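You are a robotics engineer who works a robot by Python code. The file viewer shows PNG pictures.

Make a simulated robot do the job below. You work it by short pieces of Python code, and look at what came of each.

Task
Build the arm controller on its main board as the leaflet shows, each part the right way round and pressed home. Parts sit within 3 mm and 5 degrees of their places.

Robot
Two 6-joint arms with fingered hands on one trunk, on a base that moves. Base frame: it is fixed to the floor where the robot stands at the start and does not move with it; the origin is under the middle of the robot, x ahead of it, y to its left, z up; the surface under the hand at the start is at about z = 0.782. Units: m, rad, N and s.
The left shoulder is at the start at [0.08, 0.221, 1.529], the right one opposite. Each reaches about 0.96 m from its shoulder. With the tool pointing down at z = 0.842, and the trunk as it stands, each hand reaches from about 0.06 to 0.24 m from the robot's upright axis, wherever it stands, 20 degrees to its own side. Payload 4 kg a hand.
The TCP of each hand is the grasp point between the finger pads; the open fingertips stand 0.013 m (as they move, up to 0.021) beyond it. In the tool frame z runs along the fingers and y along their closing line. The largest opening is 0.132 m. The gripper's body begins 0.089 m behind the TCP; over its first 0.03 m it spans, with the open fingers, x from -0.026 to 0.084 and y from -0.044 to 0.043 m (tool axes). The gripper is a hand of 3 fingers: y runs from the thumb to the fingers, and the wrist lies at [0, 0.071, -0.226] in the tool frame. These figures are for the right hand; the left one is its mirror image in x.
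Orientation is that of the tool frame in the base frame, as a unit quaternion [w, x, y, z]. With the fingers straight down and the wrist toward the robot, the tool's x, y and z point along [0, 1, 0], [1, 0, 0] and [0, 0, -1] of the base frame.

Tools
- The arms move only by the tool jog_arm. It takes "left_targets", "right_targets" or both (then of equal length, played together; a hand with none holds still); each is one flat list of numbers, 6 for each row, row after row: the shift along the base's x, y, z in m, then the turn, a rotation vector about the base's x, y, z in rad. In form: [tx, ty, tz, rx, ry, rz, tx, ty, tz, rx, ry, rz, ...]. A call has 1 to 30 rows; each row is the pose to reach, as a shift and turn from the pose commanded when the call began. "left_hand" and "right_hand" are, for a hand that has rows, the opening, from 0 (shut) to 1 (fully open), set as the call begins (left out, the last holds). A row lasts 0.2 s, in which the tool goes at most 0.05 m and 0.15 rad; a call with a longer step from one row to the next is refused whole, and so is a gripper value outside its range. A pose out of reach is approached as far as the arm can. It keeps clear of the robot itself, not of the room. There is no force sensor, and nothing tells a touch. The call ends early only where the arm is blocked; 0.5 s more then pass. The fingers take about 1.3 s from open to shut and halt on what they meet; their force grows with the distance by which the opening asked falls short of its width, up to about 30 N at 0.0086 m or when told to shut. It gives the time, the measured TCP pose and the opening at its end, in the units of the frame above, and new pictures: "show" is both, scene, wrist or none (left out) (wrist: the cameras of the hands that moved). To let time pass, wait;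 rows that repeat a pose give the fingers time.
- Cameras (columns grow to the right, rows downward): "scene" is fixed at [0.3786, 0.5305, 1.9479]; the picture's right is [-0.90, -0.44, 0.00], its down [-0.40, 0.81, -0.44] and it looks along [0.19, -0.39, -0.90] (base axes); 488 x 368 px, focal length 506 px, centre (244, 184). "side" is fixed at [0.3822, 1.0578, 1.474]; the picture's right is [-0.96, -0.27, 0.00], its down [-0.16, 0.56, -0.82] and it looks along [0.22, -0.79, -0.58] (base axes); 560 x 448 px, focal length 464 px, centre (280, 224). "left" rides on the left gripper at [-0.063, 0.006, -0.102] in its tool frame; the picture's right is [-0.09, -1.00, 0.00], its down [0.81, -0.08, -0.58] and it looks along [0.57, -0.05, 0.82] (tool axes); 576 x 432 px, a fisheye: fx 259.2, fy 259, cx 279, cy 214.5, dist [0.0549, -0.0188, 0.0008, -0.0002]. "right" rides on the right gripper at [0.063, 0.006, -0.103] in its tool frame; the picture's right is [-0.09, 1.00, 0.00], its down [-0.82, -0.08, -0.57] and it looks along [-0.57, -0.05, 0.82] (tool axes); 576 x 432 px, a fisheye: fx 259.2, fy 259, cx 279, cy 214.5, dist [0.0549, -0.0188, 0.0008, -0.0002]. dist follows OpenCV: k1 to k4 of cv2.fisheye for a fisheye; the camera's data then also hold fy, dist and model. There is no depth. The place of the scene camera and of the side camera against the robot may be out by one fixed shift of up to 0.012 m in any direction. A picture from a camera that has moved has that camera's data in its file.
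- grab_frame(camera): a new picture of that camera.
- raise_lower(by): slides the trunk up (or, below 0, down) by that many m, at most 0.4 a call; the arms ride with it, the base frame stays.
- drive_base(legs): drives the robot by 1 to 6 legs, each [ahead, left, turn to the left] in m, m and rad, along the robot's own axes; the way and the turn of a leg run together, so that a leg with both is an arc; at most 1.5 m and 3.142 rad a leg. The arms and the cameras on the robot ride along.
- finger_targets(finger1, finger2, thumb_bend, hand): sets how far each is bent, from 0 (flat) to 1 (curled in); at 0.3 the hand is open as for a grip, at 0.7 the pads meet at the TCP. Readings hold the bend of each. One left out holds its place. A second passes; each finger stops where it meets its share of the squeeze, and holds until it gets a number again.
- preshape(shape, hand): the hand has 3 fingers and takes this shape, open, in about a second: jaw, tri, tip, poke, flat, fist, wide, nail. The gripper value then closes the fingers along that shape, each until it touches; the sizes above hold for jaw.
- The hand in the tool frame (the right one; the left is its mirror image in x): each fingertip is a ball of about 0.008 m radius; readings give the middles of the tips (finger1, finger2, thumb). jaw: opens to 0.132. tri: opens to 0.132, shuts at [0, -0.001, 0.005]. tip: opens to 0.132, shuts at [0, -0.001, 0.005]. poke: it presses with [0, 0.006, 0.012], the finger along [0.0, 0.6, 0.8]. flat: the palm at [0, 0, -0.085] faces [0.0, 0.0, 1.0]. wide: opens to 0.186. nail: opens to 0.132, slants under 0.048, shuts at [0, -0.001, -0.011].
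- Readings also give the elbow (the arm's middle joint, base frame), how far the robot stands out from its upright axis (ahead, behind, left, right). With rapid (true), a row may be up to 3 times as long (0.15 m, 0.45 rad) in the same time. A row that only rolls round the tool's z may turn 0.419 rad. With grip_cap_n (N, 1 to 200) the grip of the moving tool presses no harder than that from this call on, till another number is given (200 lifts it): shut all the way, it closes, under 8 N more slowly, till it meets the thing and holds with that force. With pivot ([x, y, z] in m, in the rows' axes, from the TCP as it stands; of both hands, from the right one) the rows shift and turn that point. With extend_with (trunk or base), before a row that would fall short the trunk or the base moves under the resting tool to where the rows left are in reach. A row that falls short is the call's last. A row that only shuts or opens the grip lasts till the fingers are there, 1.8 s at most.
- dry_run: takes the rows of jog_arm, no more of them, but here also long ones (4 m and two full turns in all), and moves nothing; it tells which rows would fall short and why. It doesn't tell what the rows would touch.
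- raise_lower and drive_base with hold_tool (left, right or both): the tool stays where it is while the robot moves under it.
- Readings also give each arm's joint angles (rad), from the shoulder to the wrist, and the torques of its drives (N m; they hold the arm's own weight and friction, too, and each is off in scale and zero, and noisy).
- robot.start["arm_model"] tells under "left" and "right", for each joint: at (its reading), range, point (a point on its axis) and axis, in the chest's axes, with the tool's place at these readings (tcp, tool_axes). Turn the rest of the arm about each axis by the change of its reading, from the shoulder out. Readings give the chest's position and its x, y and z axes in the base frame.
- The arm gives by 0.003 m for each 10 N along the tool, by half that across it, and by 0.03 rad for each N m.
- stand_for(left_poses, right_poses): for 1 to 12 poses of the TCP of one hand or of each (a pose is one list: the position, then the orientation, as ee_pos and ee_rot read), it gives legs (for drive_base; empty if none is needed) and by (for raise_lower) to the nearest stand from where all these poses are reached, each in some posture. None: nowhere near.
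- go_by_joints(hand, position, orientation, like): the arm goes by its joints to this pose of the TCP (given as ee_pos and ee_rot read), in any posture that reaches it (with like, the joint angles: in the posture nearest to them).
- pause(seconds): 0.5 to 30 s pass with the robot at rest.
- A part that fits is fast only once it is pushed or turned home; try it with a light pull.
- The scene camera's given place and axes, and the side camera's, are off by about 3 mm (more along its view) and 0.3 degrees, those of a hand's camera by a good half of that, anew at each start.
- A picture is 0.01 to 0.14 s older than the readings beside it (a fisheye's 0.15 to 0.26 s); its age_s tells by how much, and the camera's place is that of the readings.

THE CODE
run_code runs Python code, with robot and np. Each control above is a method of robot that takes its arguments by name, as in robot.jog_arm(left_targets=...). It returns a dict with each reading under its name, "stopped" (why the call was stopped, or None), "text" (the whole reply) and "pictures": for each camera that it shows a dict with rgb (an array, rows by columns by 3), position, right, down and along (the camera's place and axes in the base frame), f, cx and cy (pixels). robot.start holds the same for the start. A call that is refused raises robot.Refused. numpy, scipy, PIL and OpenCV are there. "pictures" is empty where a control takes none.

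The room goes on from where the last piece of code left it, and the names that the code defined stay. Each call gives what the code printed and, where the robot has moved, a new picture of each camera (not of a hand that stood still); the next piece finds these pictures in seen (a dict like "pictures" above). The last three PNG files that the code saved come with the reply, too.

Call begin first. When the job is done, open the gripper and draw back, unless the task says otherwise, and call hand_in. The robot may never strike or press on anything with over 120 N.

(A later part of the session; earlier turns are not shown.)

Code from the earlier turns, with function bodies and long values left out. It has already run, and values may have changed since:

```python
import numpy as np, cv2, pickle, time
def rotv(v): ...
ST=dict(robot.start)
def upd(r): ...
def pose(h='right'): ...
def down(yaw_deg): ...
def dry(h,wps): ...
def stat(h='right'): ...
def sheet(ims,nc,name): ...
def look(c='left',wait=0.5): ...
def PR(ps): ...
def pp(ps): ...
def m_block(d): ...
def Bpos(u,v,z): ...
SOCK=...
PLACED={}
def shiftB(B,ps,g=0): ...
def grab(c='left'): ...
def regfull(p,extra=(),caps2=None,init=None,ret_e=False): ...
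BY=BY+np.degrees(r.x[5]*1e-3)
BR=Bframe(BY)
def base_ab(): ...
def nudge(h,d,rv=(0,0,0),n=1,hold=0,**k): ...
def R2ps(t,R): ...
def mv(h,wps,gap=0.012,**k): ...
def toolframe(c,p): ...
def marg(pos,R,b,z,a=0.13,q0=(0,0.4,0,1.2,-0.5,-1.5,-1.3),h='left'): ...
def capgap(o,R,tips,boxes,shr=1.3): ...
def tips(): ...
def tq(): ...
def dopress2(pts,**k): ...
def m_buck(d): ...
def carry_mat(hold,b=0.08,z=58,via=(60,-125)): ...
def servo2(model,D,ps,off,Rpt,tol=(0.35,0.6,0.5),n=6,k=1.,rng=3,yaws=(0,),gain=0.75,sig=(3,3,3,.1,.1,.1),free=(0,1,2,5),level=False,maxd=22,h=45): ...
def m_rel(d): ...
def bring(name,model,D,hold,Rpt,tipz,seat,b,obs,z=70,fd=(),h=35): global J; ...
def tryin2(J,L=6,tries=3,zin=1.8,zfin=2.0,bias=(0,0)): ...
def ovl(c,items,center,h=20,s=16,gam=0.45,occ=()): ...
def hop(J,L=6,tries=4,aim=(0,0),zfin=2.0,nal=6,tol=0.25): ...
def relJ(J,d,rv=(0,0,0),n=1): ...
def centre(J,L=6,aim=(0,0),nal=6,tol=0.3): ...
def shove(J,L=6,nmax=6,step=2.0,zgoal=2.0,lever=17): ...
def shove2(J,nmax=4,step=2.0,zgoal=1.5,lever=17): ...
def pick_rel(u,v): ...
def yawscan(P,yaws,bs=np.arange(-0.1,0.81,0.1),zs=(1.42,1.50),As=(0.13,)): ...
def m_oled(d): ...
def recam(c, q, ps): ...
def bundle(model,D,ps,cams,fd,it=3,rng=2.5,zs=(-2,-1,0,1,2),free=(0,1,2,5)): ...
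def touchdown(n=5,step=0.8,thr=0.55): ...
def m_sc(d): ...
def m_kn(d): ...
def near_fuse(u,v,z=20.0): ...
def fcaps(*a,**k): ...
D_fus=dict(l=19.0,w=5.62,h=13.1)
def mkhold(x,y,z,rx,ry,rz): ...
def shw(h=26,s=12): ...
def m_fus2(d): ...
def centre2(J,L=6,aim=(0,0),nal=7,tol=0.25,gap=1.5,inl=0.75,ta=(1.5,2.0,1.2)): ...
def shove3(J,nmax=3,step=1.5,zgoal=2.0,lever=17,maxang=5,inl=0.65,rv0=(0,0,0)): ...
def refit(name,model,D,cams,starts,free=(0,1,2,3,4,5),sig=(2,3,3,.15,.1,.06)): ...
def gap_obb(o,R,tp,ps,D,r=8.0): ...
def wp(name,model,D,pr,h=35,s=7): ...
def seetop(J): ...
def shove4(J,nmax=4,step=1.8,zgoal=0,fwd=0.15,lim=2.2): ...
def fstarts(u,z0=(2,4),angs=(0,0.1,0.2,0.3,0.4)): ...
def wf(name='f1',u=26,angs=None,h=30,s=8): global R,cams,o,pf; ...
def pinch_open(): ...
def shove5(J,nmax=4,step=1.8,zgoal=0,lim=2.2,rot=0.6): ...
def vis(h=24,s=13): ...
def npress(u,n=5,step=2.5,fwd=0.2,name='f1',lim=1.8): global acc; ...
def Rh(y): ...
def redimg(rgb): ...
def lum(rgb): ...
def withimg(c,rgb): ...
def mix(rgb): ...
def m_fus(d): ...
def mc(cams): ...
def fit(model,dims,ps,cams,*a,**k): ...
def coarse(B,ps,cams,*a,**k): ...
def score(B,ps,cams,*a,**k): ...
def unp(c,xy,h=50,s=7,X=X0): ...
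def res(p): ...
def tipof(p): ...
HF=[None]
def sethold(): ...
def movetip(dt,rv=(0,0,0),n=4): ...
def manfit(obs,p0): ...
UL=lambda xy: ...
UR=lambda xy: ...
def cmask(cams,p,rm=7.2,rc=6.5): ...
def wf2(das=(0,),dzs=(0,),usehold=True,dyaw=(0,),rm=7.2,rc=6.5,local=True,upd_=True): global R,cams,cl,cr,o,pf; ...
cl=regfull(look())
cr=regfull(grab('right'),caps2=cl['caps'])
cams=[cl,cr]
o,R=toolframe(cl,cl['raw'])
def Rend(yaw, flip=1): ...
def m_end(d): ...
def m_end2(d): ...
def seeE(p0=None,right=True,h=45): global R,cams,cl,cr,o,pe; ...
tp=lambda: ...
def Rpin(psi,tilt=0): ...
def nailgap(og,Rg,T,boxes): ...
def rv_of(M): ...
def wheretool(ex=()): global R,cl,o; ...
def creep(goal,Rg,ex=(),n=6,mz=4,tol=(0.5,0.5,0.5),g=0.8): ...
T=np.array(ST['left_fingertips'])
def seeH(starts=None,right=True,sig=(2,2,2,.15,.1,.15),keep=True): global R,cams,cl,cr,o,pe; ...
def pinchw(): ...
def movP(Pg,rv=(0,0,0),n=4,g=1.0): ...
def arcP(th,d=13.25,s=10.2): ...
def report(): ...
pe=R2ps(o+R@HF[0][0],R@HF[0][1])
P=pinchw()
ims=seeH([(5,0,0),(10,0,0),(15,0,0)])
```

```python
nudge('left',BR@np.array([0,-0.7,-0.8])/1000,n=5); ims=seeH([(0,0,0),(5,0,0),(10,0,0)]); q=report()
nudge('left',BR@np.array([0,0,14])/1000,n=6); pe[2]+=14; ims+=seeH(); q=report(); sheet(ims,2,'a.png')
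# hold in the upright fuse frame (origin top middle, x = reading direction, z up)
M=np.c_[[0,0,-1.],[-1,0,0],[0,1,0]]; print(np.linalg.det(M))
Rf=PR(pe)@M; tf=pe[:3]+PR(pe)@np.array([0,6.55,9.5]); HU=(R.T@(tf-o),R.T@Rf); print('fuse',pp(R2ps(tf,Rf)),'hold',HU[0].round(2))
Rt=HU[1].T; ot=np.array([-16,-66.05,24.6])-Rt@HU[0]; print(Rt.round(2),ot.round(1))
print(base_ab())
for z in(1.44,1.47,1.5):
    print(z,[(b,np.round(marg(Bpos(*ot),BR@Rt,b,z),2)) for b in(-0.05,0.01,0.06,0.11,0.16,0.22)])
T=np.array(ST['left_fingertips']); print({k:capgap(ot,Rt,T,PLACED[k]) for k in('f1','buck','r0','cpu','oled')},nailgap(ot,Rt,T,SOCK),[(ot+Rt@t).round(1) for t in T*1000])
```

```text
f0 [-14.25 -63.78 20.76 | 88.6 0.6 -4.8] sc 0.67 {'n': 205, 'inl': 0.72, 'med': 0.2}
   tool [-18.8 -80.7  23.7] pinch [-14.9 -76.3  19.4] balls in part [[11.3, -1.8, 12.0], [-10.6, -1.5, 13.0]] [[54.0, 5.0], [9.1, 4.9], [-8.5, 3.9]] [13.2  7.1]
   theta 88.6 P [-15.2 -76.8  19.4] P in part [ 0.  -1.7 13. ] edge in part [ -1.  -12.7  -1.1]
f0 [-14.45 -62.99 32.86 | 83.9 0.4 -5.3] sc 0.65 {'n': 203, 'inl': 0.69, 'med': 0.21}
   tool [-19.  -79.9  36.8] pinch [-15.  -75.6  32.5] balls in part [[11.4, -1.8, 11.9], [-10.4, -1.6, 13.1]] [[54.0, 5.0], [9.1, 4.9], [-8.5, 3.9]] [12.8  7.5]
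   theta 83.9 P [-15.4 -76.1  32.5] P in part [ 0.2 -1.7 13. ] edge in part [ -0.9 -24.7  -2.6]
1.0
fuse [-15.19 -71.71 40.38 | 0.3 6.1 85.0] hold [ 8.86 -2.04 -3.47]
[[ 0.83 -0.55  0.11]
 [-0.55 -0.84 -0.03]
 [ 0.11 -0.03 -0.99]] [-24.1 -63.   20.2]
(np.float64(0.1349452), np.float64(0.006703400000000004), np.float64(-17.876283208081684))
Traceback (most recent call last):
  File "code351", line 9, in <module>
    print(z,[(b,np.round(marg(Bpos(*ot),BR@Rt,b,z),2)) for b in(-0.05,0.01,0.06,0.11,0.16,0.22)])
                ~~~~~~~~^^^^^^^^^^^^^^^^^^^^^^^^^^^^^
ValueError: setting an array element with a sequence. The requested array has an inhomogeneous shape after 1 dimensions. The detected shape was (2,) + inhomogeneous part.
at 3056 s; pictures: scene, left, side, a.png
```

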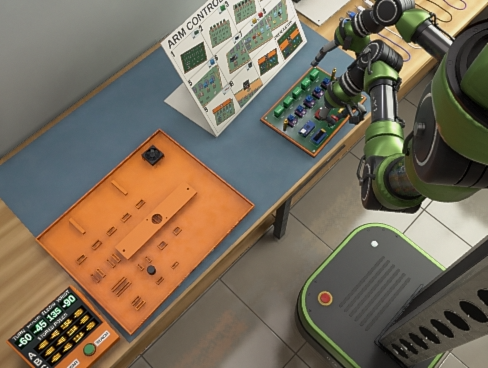

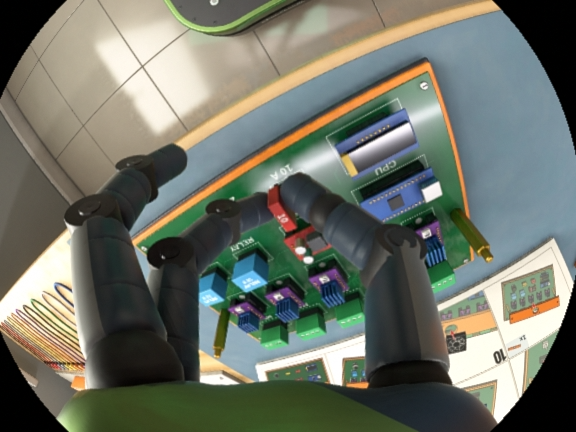

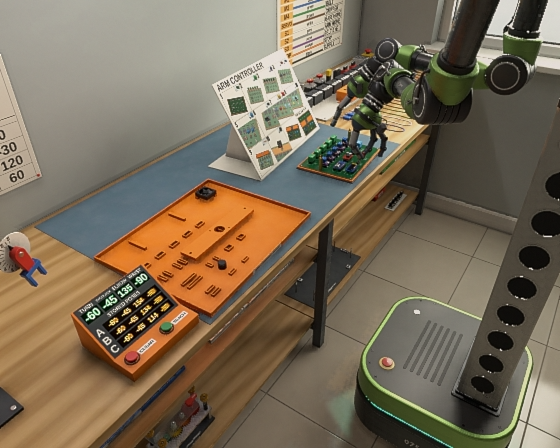

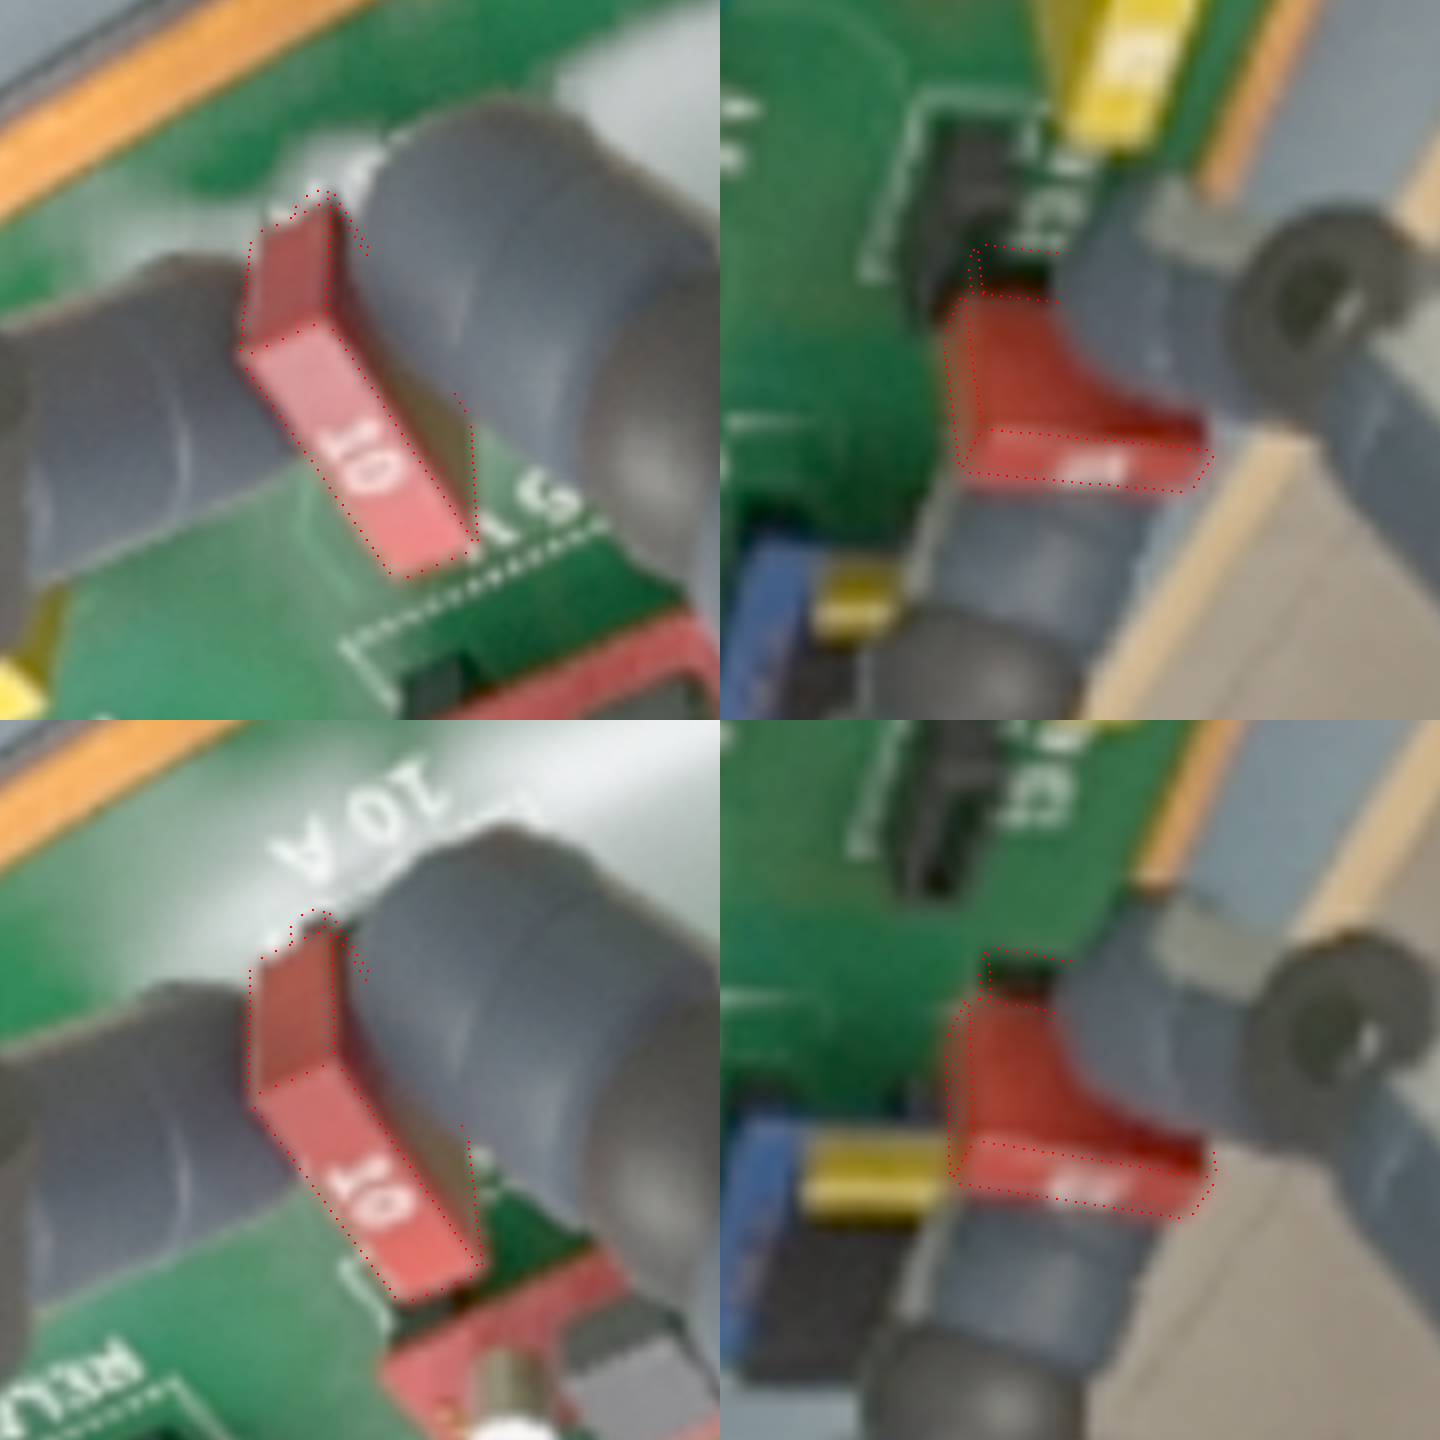

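```python
upd(robot.pause(seconds=3.0)); ims=seeH(); q=report()
for z in(1.44,1.47,1.5):
    print(z,[(b,round(float(marg(Bpos(*ot),BR@Rt,b,z)[0]),2)) for b in(-0.05,0.01,0.06,0.11,0.16,0.22)])
print(marg(Bpos(*ot),BR@Rt,0.01,1.47))
T=np.array(ST['left_fingertips']); print({k:capgap(ot,Rt,T,PLACED[k]) for k in('f1','buck','r0','cpu','oled')},nailgap(ot,Rt,T,SOCK),[(ot+Rt@t).round(1) for t in T*1000])
```

```text
f0 [-14.37 -62.89 32.98 | 83.5 -0.1 -5.0] sc 0.64 {'n': 207, 'inl': 0.66, 'med': 0.23}
   tool [-19.  -79.8  37.1] pinch [-15.  -75.4  32.8] balls in part [[11.4, -1.8, 11.8], [-10.5, -1.5, 13.1]] [[54.0, 5.0], [9.1, 4.9], [-8.5, 3.9]] [13.   7.3]
   theta 83.5 P [-15.4 -75.9  32.7] P in part [ 0.1 -1.7 13. ] edge in part [ -1.  -24.8  -2.7]
1.44 [(-0.05, -1.0), (0.01, 0.11), (0.06, 0.23), (0.11, 0.34), (0.16, 0.45), (0.22, 0.58)]
1.47 [(-0.05, -1.0), (0.01, 0.12), (0.06, 0.25), (0.11, 0.37), (0.16, 0.49), (0.22, 0.65)]
1.5 [(-0.05, -1.0), (0.01, 0.13), (0.06, 0.28), (0.11, 0.41), (0.16, 0.55), (0.22, 0.47)]
(0.12, array([-0.71,  0.01,  0.  ,  1.49, -0.06, -0.77, -2.88]))
{'f1': array([78.2, 29.5, 29.8]), 'buck': array([66.6, 32.7,  8.4]), 'r0': array([99. , 57.8, 35.6]), 'cpu': array([55.4, 42.8, 27.3]), 'oled': array([16.6, 21.6, 25.7])} [np.float64(0.1), np.float64(4.2), np.float64(4.5)] [array([ -63.2, -101.7,   12.2]), array([-18.4, -77.5,  16.3]), array([-19.6, -55.6,  16.5])]
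at 3060 s; pictures: scene, side
```

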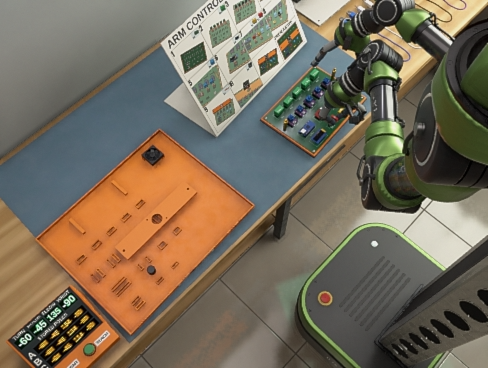

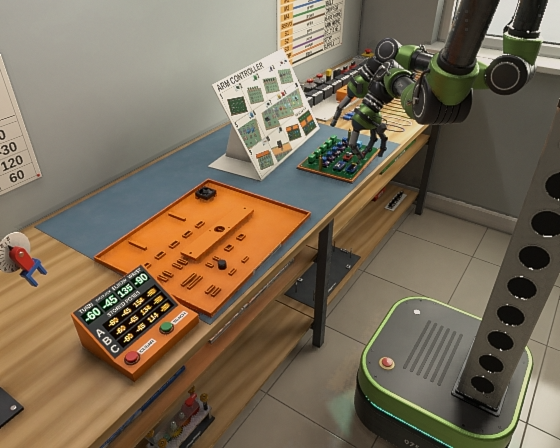

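```python
p,R0=pose('left'); o1=ot+[0,0,30]
wps=[(p+[0,0,0.016],R0),(Bpos(*(ot+[2,-8,34])),down(BY-168)),(Bpos(*o1),BR@Rt)]
d=dry('left',wps+[(Bpos(*ot),BR@Rt)]); print(d)
if 'every row is in reach' in str(d):
    mv('left',wps,step=0.01,astep=0.06); stat('left')
    pf=R2ps(o1+Rt@HU[0],np.eye(3)); HF[0]=HU
    def wf3(starts=((0,0,0),),keep=True,sig=(1.5,1.5,2,.06,.06,.06),hs=((36,10),(24,15))):
        global pf,cams,o,R,cl,cr
        pl=look(); ex=shiftB(m_fus(D_fus),pf,5); cl=regfull(pl,ex); cr=regfull(grab('right'),ex,caps2=cl['caps']); cams=[cl,cr]
        o,R=toolframe(cl,cl['raw']); T=np.array(ST['left_fingertips'])*1000
        p0=R2ps(o+R@HF[0][0],R@HF[0][1]); Pw=o+R@(T[1]+T[2])/2; st=[]
        for rv in starts:
            M=rotv(np.radians(rv)); st.append(R2ps(Pw+M@(p0[:3]-Pw),M@PR(p0)))
        pf=refit('f0',m_block,D_fus,cams,st,sig=sig)
        if keep: sethold()
        print('   tip',(tipof(pf)-[-16,-66.05,8]).round(2),'pred',(tipof(p0)-[-16,-66.05,8]).round(2),'tool',o.round(1),'| in part',[(PR(pf).T@(o+R@t-pf[:3])).round(1).tolist() for t in T[1:]],tips(),tq().round(1))
        X=pf[:3]+PR(pf)@np.array([0,0,-9.])
        return [ovl(c,[(m_fus(D_fus),pf)],X,h=h_,s=s_,gam=0.6) for c,(h_,s_) in zip(cams,hs)]
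    sheet(wf3(),2,'a.png')
```

```text
every row is in reach
left fingertips at the last pose, as now bent (base frame): [[0.475, -0.192, 0.807], [0.488, -0.241, 0.81], [0.508, -0.245, 0.811]]
left [ 0.5036 -0.2392  0.8441] yaw 133.1 z [-0.0513 -0.0932 -0.9943] w 0.0481 q [-0.71  -0.026  0.     1.607 -0.079 -0.845 -2.873] chest [0.131, -0.0358, 1.4773] t 3065.8
f0 [-14.90 -67.50 56.20 | 1.2 2.3 -0.3] sc 0.75 {'n': 209, 'inl': 0.81, 'med': 0.25}
   tip [ 0.33 -1.02 28.62] pred [ 0.5  -1.21 29.08] tool [-23.6 -64.3  52.3] | in part [[-2.5, -11.4, -7.7], [-4.0, 10.4, -8.0]] [[54.0, 5.0], [9.1, 4.9], [-8.5, 3.9]] [9.3 8.2]
at 3066 s; pictures: scene, left, side, a.png
```

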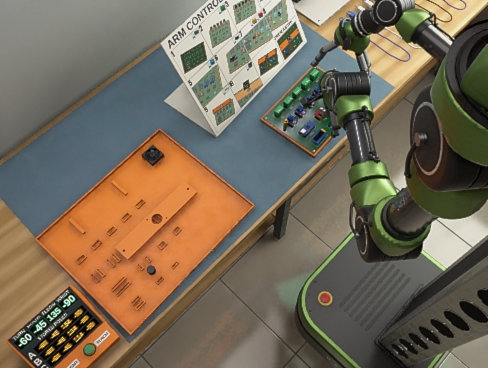

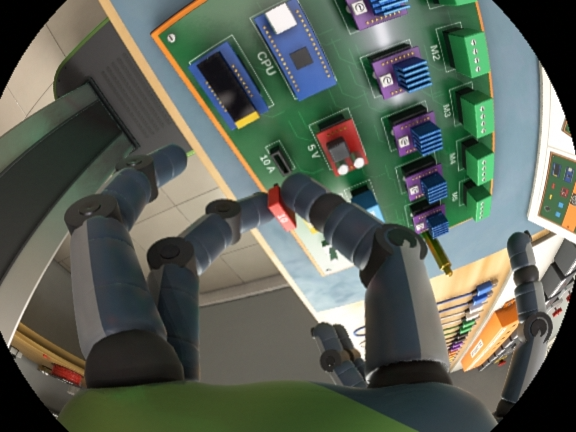

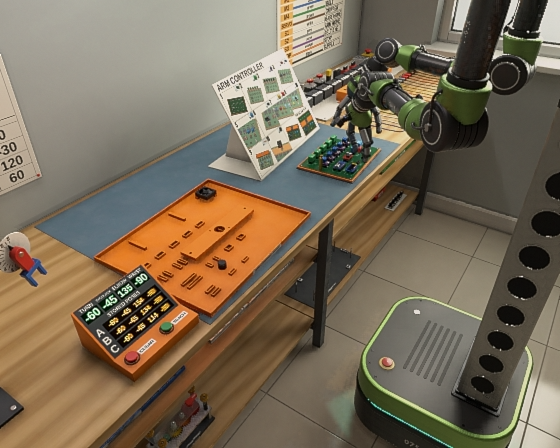

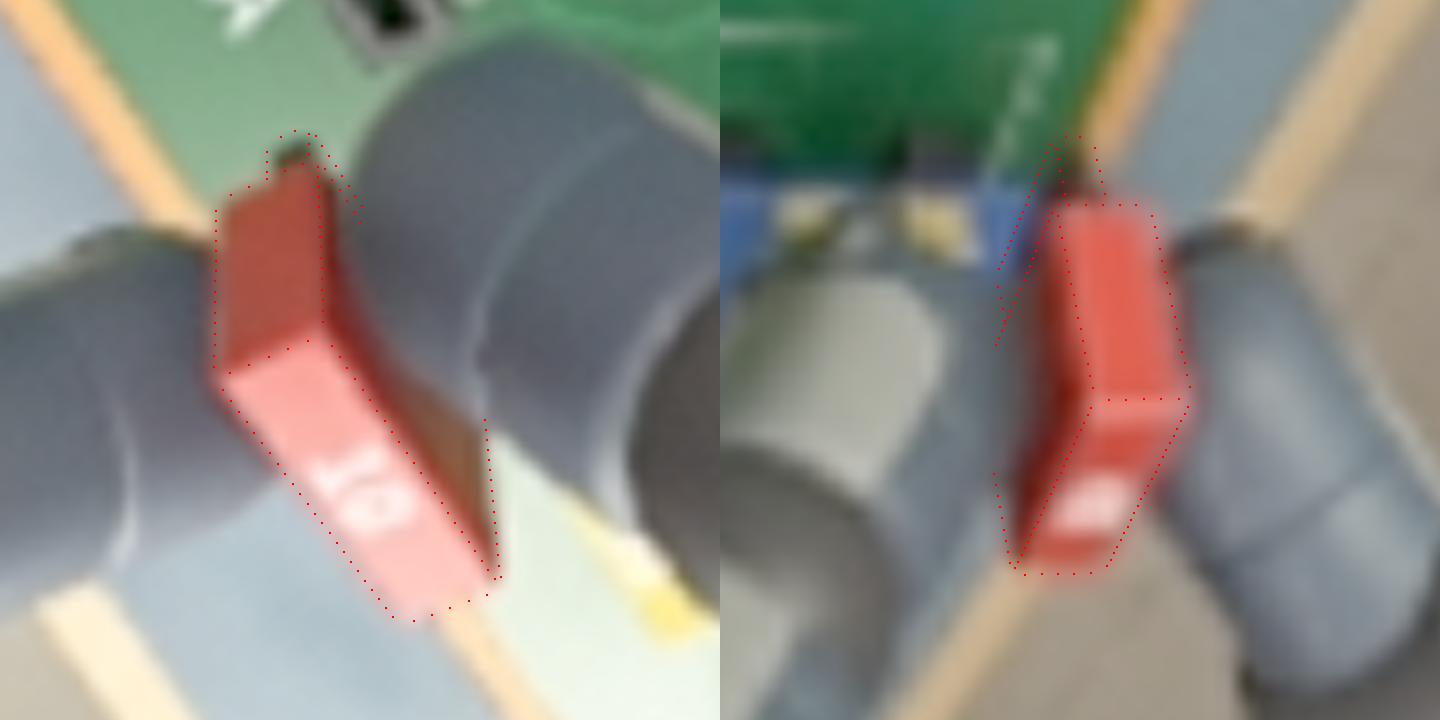

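```python
pr,Rr=pose('right'); mv('right',[(pr+BR@np.array([0,-0.06,0.0]),Rr)],step=0.015)
def steer(zt,aim=(0,0),g=0.85,rot=0.7,n=4,thr=1.0):
    e=np.r_[np.array([-16,-66.05])+aim,8+zt]-tipof(pf); a=np.degrees(pf[3:]); rv=-rot*pf[3:]*(np.abs(a)>thr)
    d=g*e; 
    if abs(e[2])>5: d[2]=e[2]
    movetip(d,rv,n); pf[:3]+=d
steer(10,n=6); ims=wf3(); steer(3,n=5); ims=wf3()
for i in range(3):
    t=tipof(pf)-[-16,-66.05,8]
    if np.abs(t[:2]).max()<0.25 and np.abs(np.degrees(pf[3:])).max()<1.6: break
    steer(2.2); ims=wf3()
sheet(ims,2,'a.png')
```

```text
f0 [-15.75 -66.62 36.49 | 1.8 2.1 -0.3] sc 0.73 {'n': 210, 'inl': 0.77, 'med': 0.21}
   tip [-0.47  0.03  8.91] pred [ 0.02 -0.48  9.11] tool [-24.3 -63.5  32.5] | in part [[-2.4, -11.7, -7.3], [-3.8, 10.2, -8.1]] [[54.0, 5.0], [9.1, 4.9], [-8.5, 3.9]] [9.1 8.1]
f0 [-15.73 -67.18 31.00 | 0.9 0.9 -0.7] sc 0.76 {'n': 214, 'inl': 0.82, 'med': 0.19}
   tip [-0.02 -0.84  3.41] pred [ 0.05 -0.89  3.41] tool [-24.2 -64.2  26.7] | in part [[-2.2, -11.7, -7.3], [-3.8, 10.1, -8.2]] [[54.0, 5.0], [9.1, 4.9], [-8.5, 3.9]] [9.1 8.1]
f0 [-16.08 -66.16 30.37 | 0.8 0.7 -0.9] sc 0.77 {'n': 210, 'inl': 0.8, 'med': 0.16}
   tip [-0.32  0.15  2.77] pred [-0.22  0.13  2.61] tool [-24.4 -63.2  25.9] | in part [[-2.0, -11.7, -7.4], [-3.7, 10.1, -8.3]] [[54.0, 5.0], [9.1, 4.9], [-8.5, 3.9]] [9.9 7.6]
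f0 [-16.48 -65.87 30.17 | 0.8 0.4 -0.8] sc 0.75 {'n': 213, 'inl': 0.81, 'med': 0.19}
   tip [-0.62  0.47  2.58] pred [-0.77  0.42  2.57] tool [-24.8 -62.9  25.7] | in part [[-2.2, -11.8, -7.4], [-3.8, 10.1, -8.3]] [[54.0, 5.0], [9.1, 4.9], [-8.5, 3.9]] [9.6 8. ]
f0 [-15.41 -65.78 29.67 | 1.0 0.3 -0.7] sc 0.71 {'n': 209, 'inl': 0.76, 'med': 0.22}
   tip [0.5  0.61 2.07] pred [0.52 0.53 1.96] tool [-23.7 -62.9  25.1] | in part [[-2.1, -11.8, -7.5], [-3.7, 10.0, -8.4]] [[54.0, 5.0], [9.1, 4.9], [-8.5, 3.9]] [9.4 8. ]
at 3076 s; pictures: scene, right, left, side, a.png
```

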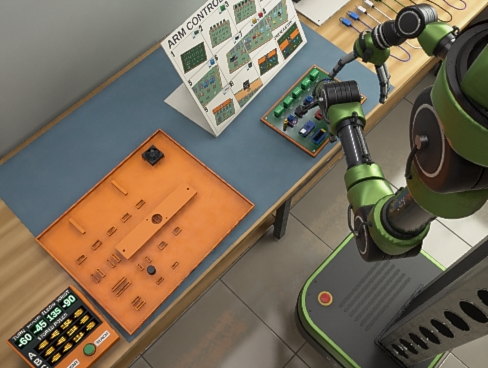

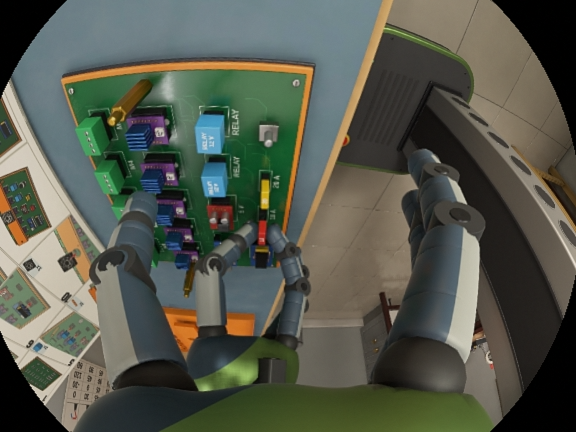

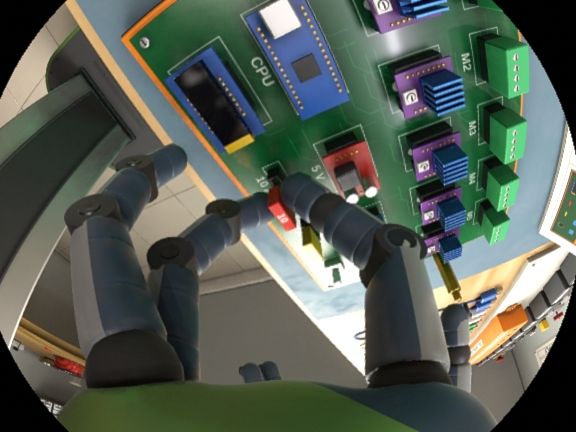

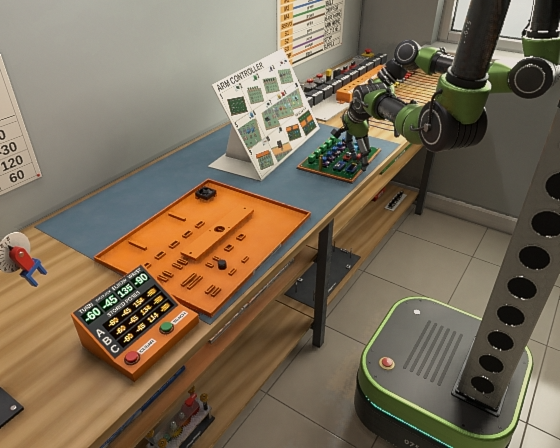

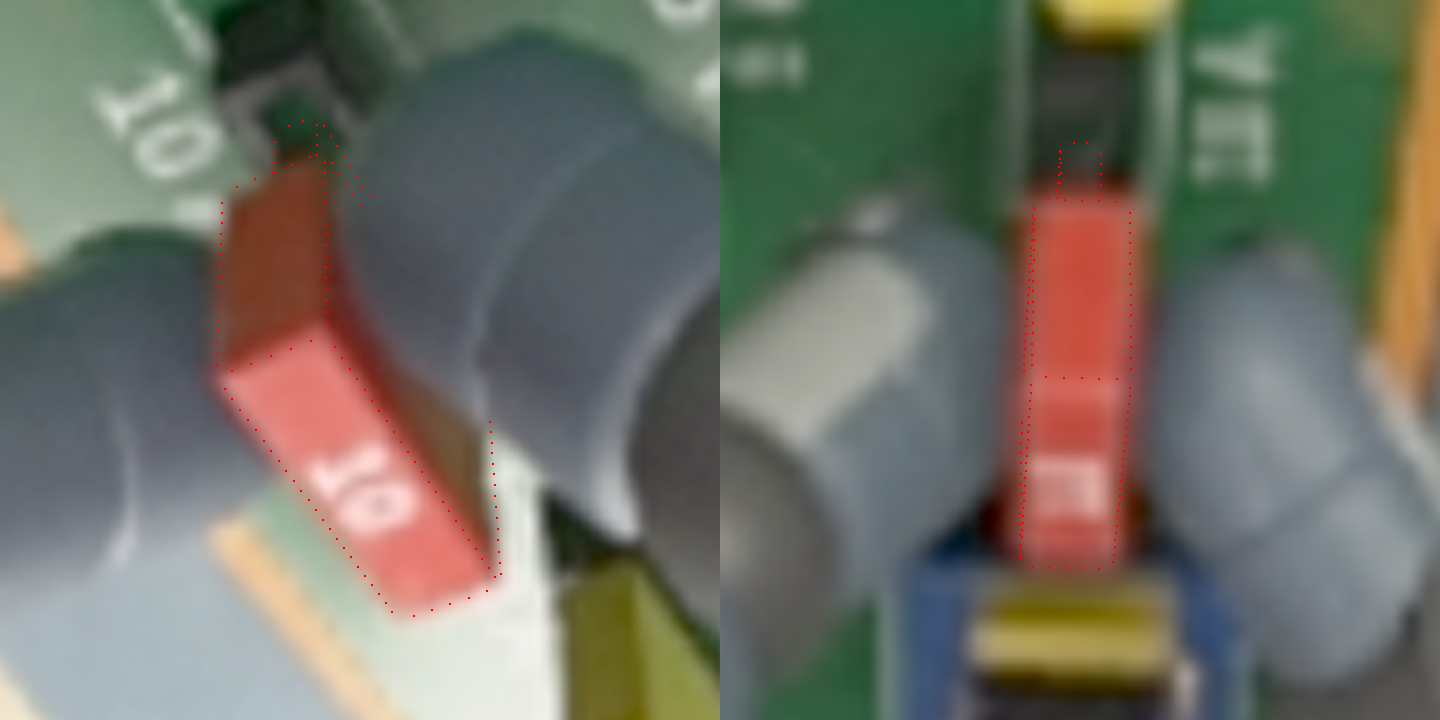

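```python
def tipe(): return tipof(pf)-[-16,-66.05,8]
def slipz():
    T=np.array(ST['left_fingertips'])*1000; return (PR(pf).T@(o+R@(T[1]+T[2])/2-pf[:3]))[2]
ok=False
for i in range(7):
    steer(0.6,g=0.65,thr=1.5); ims=wf3(); t=tipe()
    if np.abs(t[:2]).max()<0.3 and t[2]<1.3: ok=True; break
    if slipz()<-8.6: break
if ok:
    for k in range(2):
        t=tipe(); movetip([-0.5*t[0],-0.5*t[1],-1.3],n=4); ims=wf3()
        if slipz()<-8.5: break
sheet(ims,2,'a.png')
```

```text
f0 [-15.39 -66.19 28.49 | 0.7 -0.0 -0.7] sc 0.78 {'n': 215, 'inl': 0.83, 'med': 0.18}
   tip [0.62 0.09 0.89] pred [0.5  0.26 1.  ] tool [-23.7 -63.2  24. ] | in part [[-2.2, -11.7, -7.4], [-3.8, 10.1, -8.2]] [[54.0, 5.0], [9.1, 4.9], [-8.5, 3.9]] [9.6 8. ]
f0 [-16.78 -66.84 28.48 | 3.3 -3.2 1.7] sc 0.75 {'n': 214, 'inl': 0.83, 'med': 0.21}
   tip [0.3  0.37 0.95] pred [ 0.03 -0.25  0.3 ] tool [-24.3 -63.5  23.4] | in part [[-2.3, -11.7, -7.4], [-3.1, 10.1, -9.2]] [[54.0, 5.0], [9.1, 4.9], [-8.5, 3.9]] [9.4 7.5]
f0 [-16.70 -68.00 28.13 | 5.8 -3.7 3.7] sc 0.76 {'n': 214, 'inl': 0.85, 'med': 0.17}
   tip [0.44 0.1  0.67] pred [-0.13 -1.01  0.46] tool [-24.  -64.1  23.2] | in part [[-3.0, -11.5, -6.3], [-2.6, 10.1, -10.0]] [[54.0, 5.0], [9.1, 4.9], [-8.5, 3.9]] [9.5 7.3]
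f0 [-13.86 -67.63 28.49 | -2.0 1.6 -2.5] sc 0.73 {'n': 201, 'inl': 0.76, 'med': 0.17}
   tip [ 1.57 -2.24  0.91] pred [ 1.7  -1.09  1.49] tool [-21.9 -64.   24.3] | in part [[-2.5, -11.5, -6.7], [-3.6, 10.3, -8.9]] [[54.0, 5.0], [9.1, 4.9], [-8.5, 3.9]] [11.  8.]
f0 [-17.08 -64.32 27.97 | -2.1 -2.2 -2.4] sc 0.73 {'n': 215, 'inl': 0.84, 'med': 0.26}
   tip [-0.35  0.98  0.4 ] pred [-0.68  1.03  0.29] tool [-24.6 -61.1  23.5] | in part [[-2.1, -11.7, -6.9], [-3.6, 10.1, -8.6]] [[54.0, 5.0], [9.1, 4.9], [-8.5, 3.9]] [10.6  8. ]
f0 [-16.00 -65.02 28.37 | -0.1 0.5 -0.3] sc 0.72 {'n': 220, 'inl': 0.77, 'med': 0.25}
   tip [-0.15  0.99  0.78] pred [-0.    0.9   0.86] tool [-24.  -61.9  24.3] | in part [[-2.3, -11.7, -6.8], [-3.7, 10.0, -8.6]] [[54.0, 5.0], [9.1, 4.9], [-8.5, 3.9]] [10.8  8. ]
f0 [-17.01 -66.12 28.63 | 3.0 -1.3 0.9] sc 0.72 {'n': 214, 'inl': 0.8, 'med': 0.25}
   tip [-0.58  0.97  1.07] pred [-0.83  0.22  0.91] tool [-24.7 -62.7  24.4] | in part [[-2.4, -11.7, -6.2], [-3.4, 10.0, -9.2]] [[54.0, 5.0], [9.1, 4.9], [-8.5, 3.9]] [10.1  7.8]
at 3087 s; pictures: scene, left, side, a.png
```

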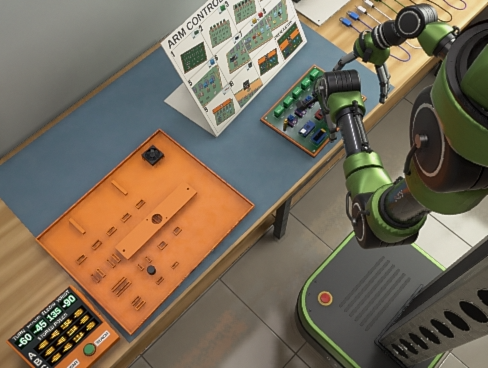

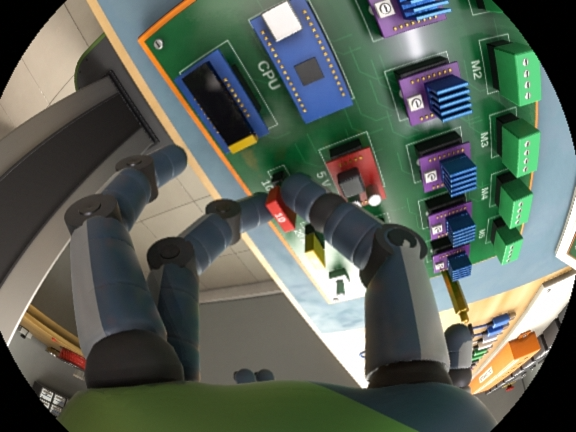

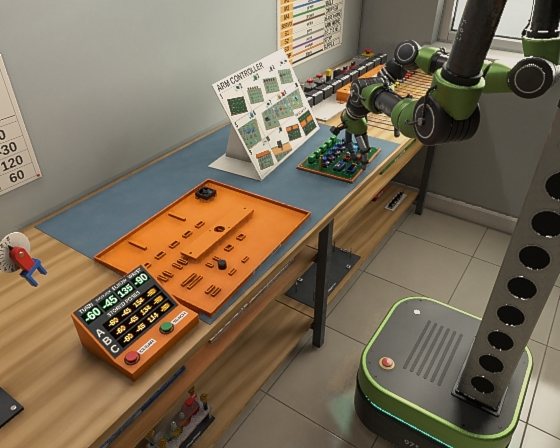

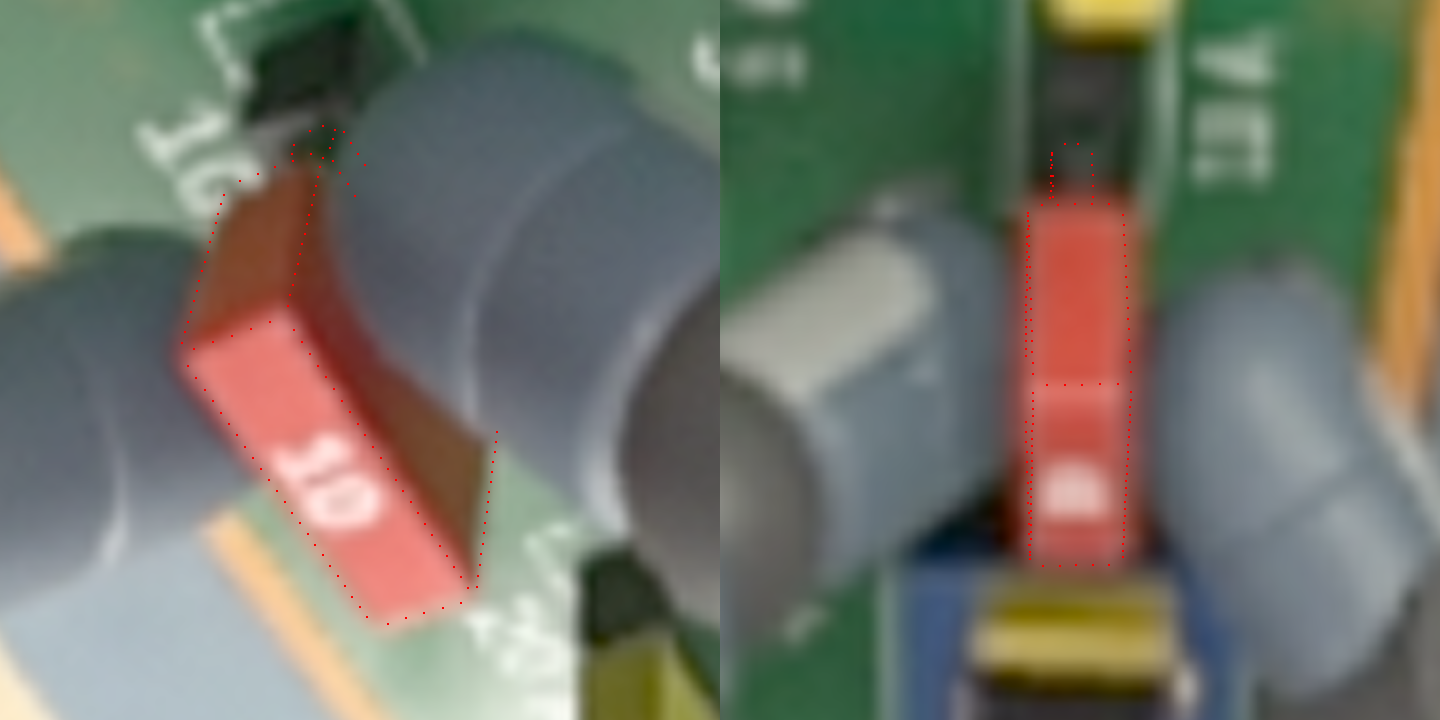

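```python
movetip([0,0,2.2],n=3); ims=wf3()
def trial(nal=8,tol=0.27,zt=2.4,aim=(0,0)):
    global ims
    for i in range(nal):
        t=tipe()-np.r_[aim,0]
        if np.abs(t[:2]).max()<tol and 1.4<t[2]<3.0 and np.abs(np.degrees(pf[3:])).max()<2.0: break
        steer(zt,aim=aim,g=0.6,thr=1.5); ims=wf3()
    else: print('not centred'); return False
    t=tipe(); movetip([0,0,-(t[2]+0.3)],n=5); ims=wf3(); return tipe()[2]<0.3
r=trial(); print(r)
sheet(ims,2,'a.png')
```

```text
f0 [-16.40 -65.83 30.76 | 1.0 0.9 0.1] sc 0.73 {'n': 213, 'inl': 0.77, 'med': 0.22}
   tip [-0.69  0.55  3.16] pred [-0.29  1.02  3.29] tool [-24.4 -62.7  26.7] | in part [[-2.3, -11.7, -6.6], [-3.5, 10.0, -8.9]] [[54.0, 5.0], [9.1, 4.9], [-8.5, 3.9]] [10.4  7.9]
f0 [-16.02 -66.48 30.07 | 0.7 1.1 -0.2] sc 0.72 {'n': 213, 'inl': 0.8, 'med': 0.24}
   tip [-0.39 -0.2   2.48] pred [-0.32 -0.08  2.47] tool [-24.  -63.3  26. ] | in part [[-2.2, -11.7, -6.7], [-3.6, 10.0, -8.9]] [[54.0, 5.0], [9.1, 4.9], [-8.5, 3.9]] [10.3  7.8]
f0 [-16.02 -66.45 30.11 | 0.6 1.2 -0.2] sc 0.73 {'n': 212, 'inl': 0.8, 'med': 0.22}
   tip [-0.42 -0.2   2.51] pred [-0.37 -0.17  2.52] tool [-24.  -63.3  26. ] | in part [[-2.2, -11.7, -6.7], [-3.5, 10.1, -8.8]] [[54.0, 5.0], [9.1, 4.9], [-8.5, 3.9]] [10.4  7.9]
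f0 [-15.54 -65.62 29.45 | 1.0 0.5 0.4] sc 0.75 {'n': 215, 'inl': 0.82, 'med': 0.16}
   tip [0.3  0.76 1.86] pred [0.07 0.62 1.83] tool [-23.5 -62.4  25.3] | in part [[-2.4, -11.7, -6.6], [-3.5, 10.0, -8.9]] [[54.0, 5.0], [9.1, 4.9], [-8.5, 3.9]] [10.7  7.9]
f0 [-15.17 -66.26 29.86 | 0.6 0.8 -0.5] sc 0.75 {'n': 213, 'inl': 0.83, 'med': 0.21}
   tip [0.55 0.   2.26] pred [0.73 0.16 2.29] tool [-23.1 -63.   25.8] | in part [[-2.1, -11.7, -6.7], [-3.6, 10.1, -8.8]] [[54.0, 5.0], [9.1, 4.9], [-8.5, 3.9]] [10.5  7.8]
f0 [-16.16 -66.66 30.26 | 0.8 0.9 0.3] sc 0.74 {'n': 212, 'inl': 0.8, 'med': 0.16}
   tip [-0.46 -0.34  2.66] pred [-0.54 -0.47  2.67] tool [-24.2 -63.5  26.2] | in part [[-2.4, -11.7, -6.7], [-3.5, 10.0, -8.9]] [[54.0, 5.0], [9.1, 4.9], [-8.5, 3.9]] [10.4  7.9]
f0 [-15.29 -66.61 30.01 | 0.7 0.8 0.2] sc 0.72 {'n': 215, 'inl': 0.73, 'med': 0.2}
   tip [ 0.43 -0.31  2.42] pred [ 0.4  -0.24  2.45] tool [-23.3 -63.4  26. ] | in part [[-2.4, -11.7, -6.6], [-3.6, 10.1, -8.8]] [[54.0, 5.0], [9.1, 4.9], [-8.5, 3.9]] [10.4  7.9]
f0 [-15.34 -66.57 30.03 | 0.7 0.9 0.1] sc 0.72 {'n': 214, 'inl': 0.75, 'med': 0.18}
   tip [ 0.37 -0.29  2.43] pred [ 0.41 -0.29  2.38] tool [-23.3 -63.4  25.9] | in part [[-2.3, -11.7, -6.7], [-3.5, 10.1, -8.8]] [[54.0, 5.0], [9.1, 4.9], [-8.5, 3.9]] [10.6  8. ]
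f0 [-15.63 -66.41 29.49 | 0.5 0.7 -0.1] sc 0.74 {'n': 216, 'inl': 0.8, 'med': 0.22}
   tip [ 0.12 -0.18  1.89] pred [ 0.1  -0.12  1.84] tool [-23.6 -63.2  25.3] | in part [[-2.2, -11.7, -6.8], [-3.6, 10.1, -8.9]] [[54.0, 5.0], [9.1, 4.9], [-8.5, 3.9]] [10.   8.2]
not centred
False
at 3101 s; pictures: scene, side, a.png
```

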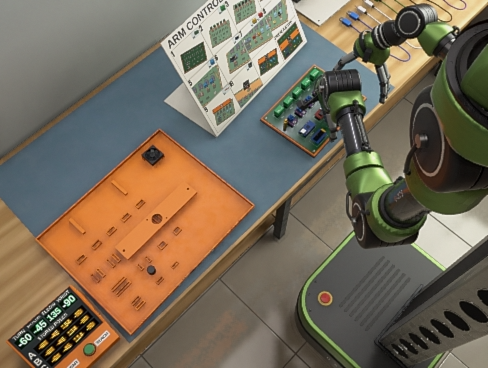

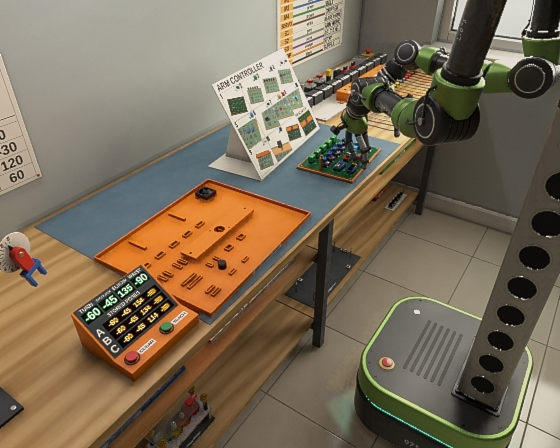

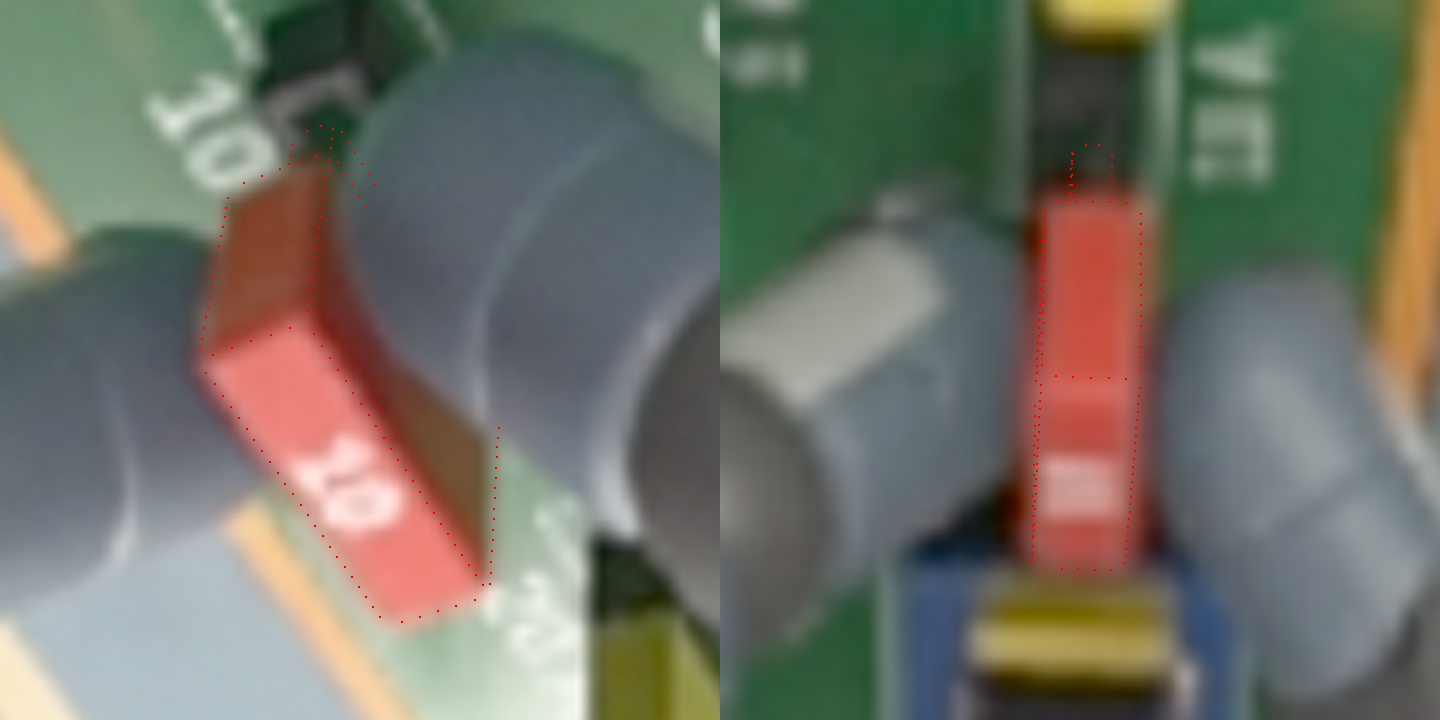

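```python
movetip([0,0.1,-2.2],n=6); ims=wf3(); sheet(ims,2,'a.png')
```

```text
f0 [-16.65 -65.80 29.10 | 1.8 0.5 0.4] sc 0.71 {'n': 210, 'inl': 0.79, 'med': 0.22}
   tip [-0.82  0.85  1.51] pred [-0.58  0.45  1.12] tool [-24.3 -62.6  24.6] | in part [[-2.1, -11.8, -6.9], [-3.2, 9.9, -9.4]] [[54.0, 5.0], [9.1, 4.9], [-8.5, 3.9]] [10.3  7.7]
at 3102 s; pictures: scene, side, a.png
```

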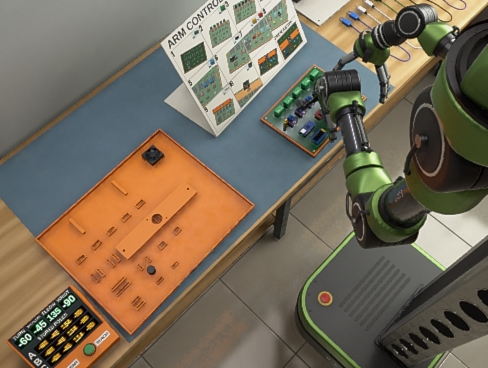

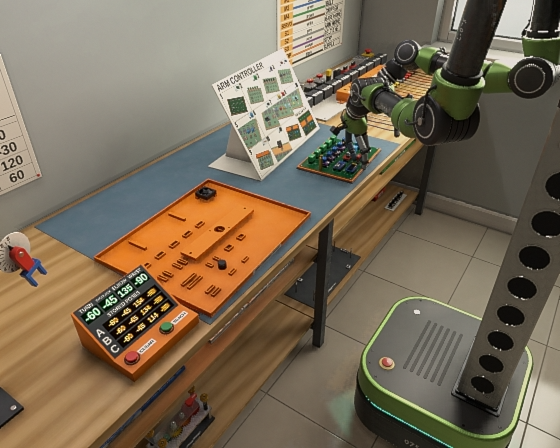

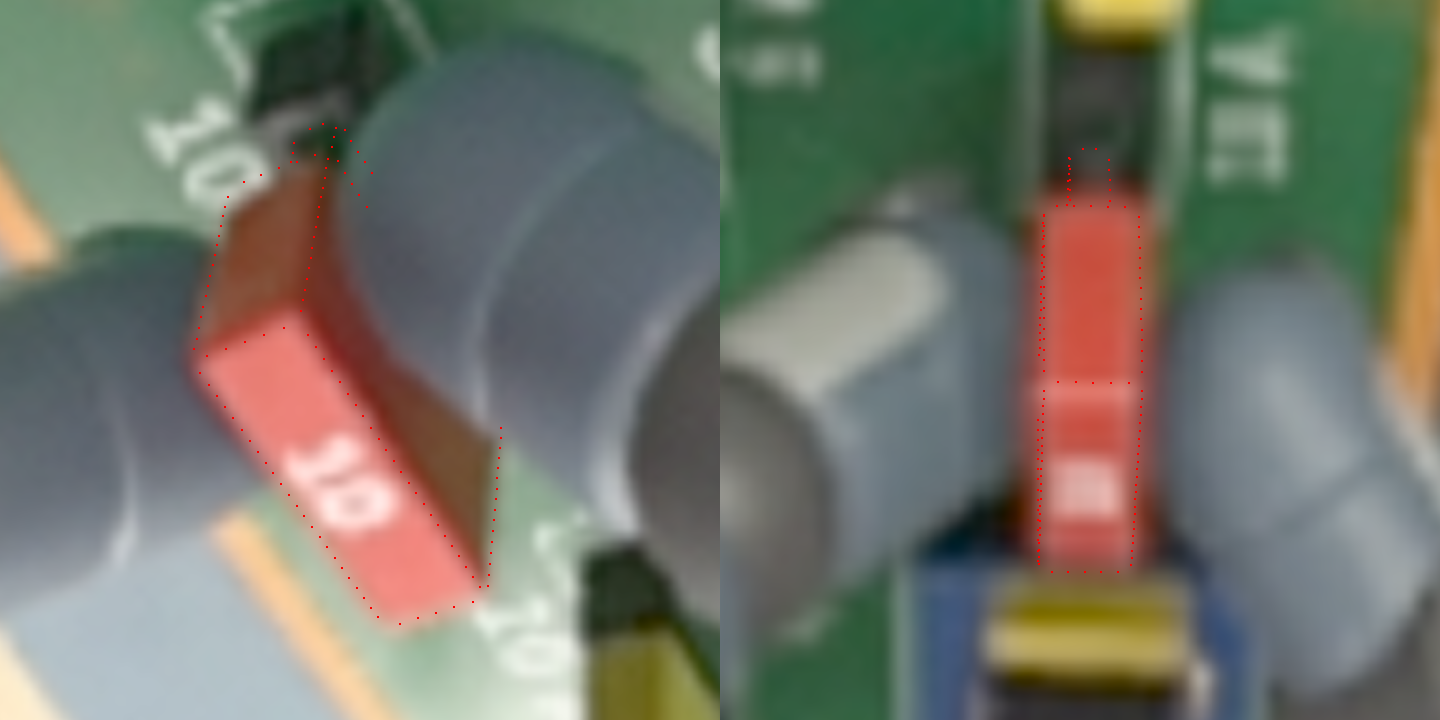

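```python
def hopto(zt=2.2,aim=(0,0),g=0.9,up=4.0,rot=0.6):
    e=np.r_[aim,zt]-tipe(); a=np.degrees(pf[3:]); rv=-rot*pf[3:]*(np.abs(a)>1.7)
    movetip([g*e[0],g*e[1],up],rv,n=3); movetip([0,0,-up+e[2]],n=6)
movetip([0,0,1.0],n=2); ims=wf3()
for i in range(6):
    hopto(2.3); ims=wf3(); t=tipe()
    if np.abs(t[:2]).max()<0.27 and np.abs(np.degrees(pf[3:])).max()<2.2:
        for k in range(2):
            movetip([0,0,-1.2],n=4); ims=wf3()
            if np.abs(tipe()[:2]).max()>0.6: break
        if tipe()[2]<0.5: break
    if slipz()<-9.2: break
sheet(ims,2,'a.png')
```

```text
f0 [-15.76 -64.92 29.01 | -0.2 1.5 -0.6] sc 0.74 {'n': 214, 'inl': 0.81, 'med': 0.24}
   tip [-0.29  1.08  1.42] pred [-0.4   1.55  1.85] tool [-23.9 -61.9  24.9] | in part [[-2.2, -11.8, -6.9], [-3.7, 10.0, -8.7]] [[54.0, 5.0], [9.1, 4.9], [-8.5, 3.9]] [10.8  8. ]
f0 [-15.58 -66.55 29.86 | 0.4 1.2 -0.0] sc 0.73 {'n': 212, 'inl': 0.74, 'med': 0.21}
   tip [ 0.01 -0.35  2.26] pred [ 0.11 -0.49  2.24] tool [-23.5 -63.5  25.7] | in part [[-2.1, -11.8, -6.8], [-3.4, 10.0, -8.8]] [[54.0, 5.0], [9.1, 4.9], [-8.5, 3.9]] [10.2  7.7]
f0 [-15.36 -66.37 30.03 | 0.2 1.1 -0.2] sc 0.74 {'n': 211, 'inl': 0.8, 'med': 0.24}
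   tip [ 0.25 -0.24  2.43] pred [ 0.15 -0.11  2.56] tool [-23.3 -63.2  26. ] | in part [[-2.2, -11.7, -6.7], [-3.5, 10.1, -8.7]] [[54.0, 5.0], [9.1, 4.9], [-8.5, 3.9]] [10.6  7.9]
f0 [-15.68 -66.22 29.51 | 0.2 0.8 -0.5] sc 0.77 {'n': 218, 'inl': 0.85, 'med': 0.23}
   tip [ 0.05 -0.09  1.91] pred [-0.04 -0.09  1.8 ] tool [-23.6 -63.1  25.4] | in part [[-2.1, -11.7, -6.8], [-3.6, 10.1, -8.8]] [[54.0, 5.0], [9.1, 4.9], [-8.5, 3.9]] [10.6  7.9]
f0 [-14.90 -66.02 27.34 | 0.9 0.4 -0.8] sc 0.72 {'n': 214, 'inl': 0.8, 'med': 0.26}
   tip [ 0.96  0.34 -0.25] pred [ 0.92  0.17 -0.32] tool [-22.8 -62.8  23.1] | in part [[-2.0, -11.7, -6.7], [-3.6, 10.0, -8.9]] [[54.0, 5.0], [9.1, 4.9], [-8.5, 3.9]] [10.5  8. ]
at 3112 s; pictures: scene, side, a.png
```

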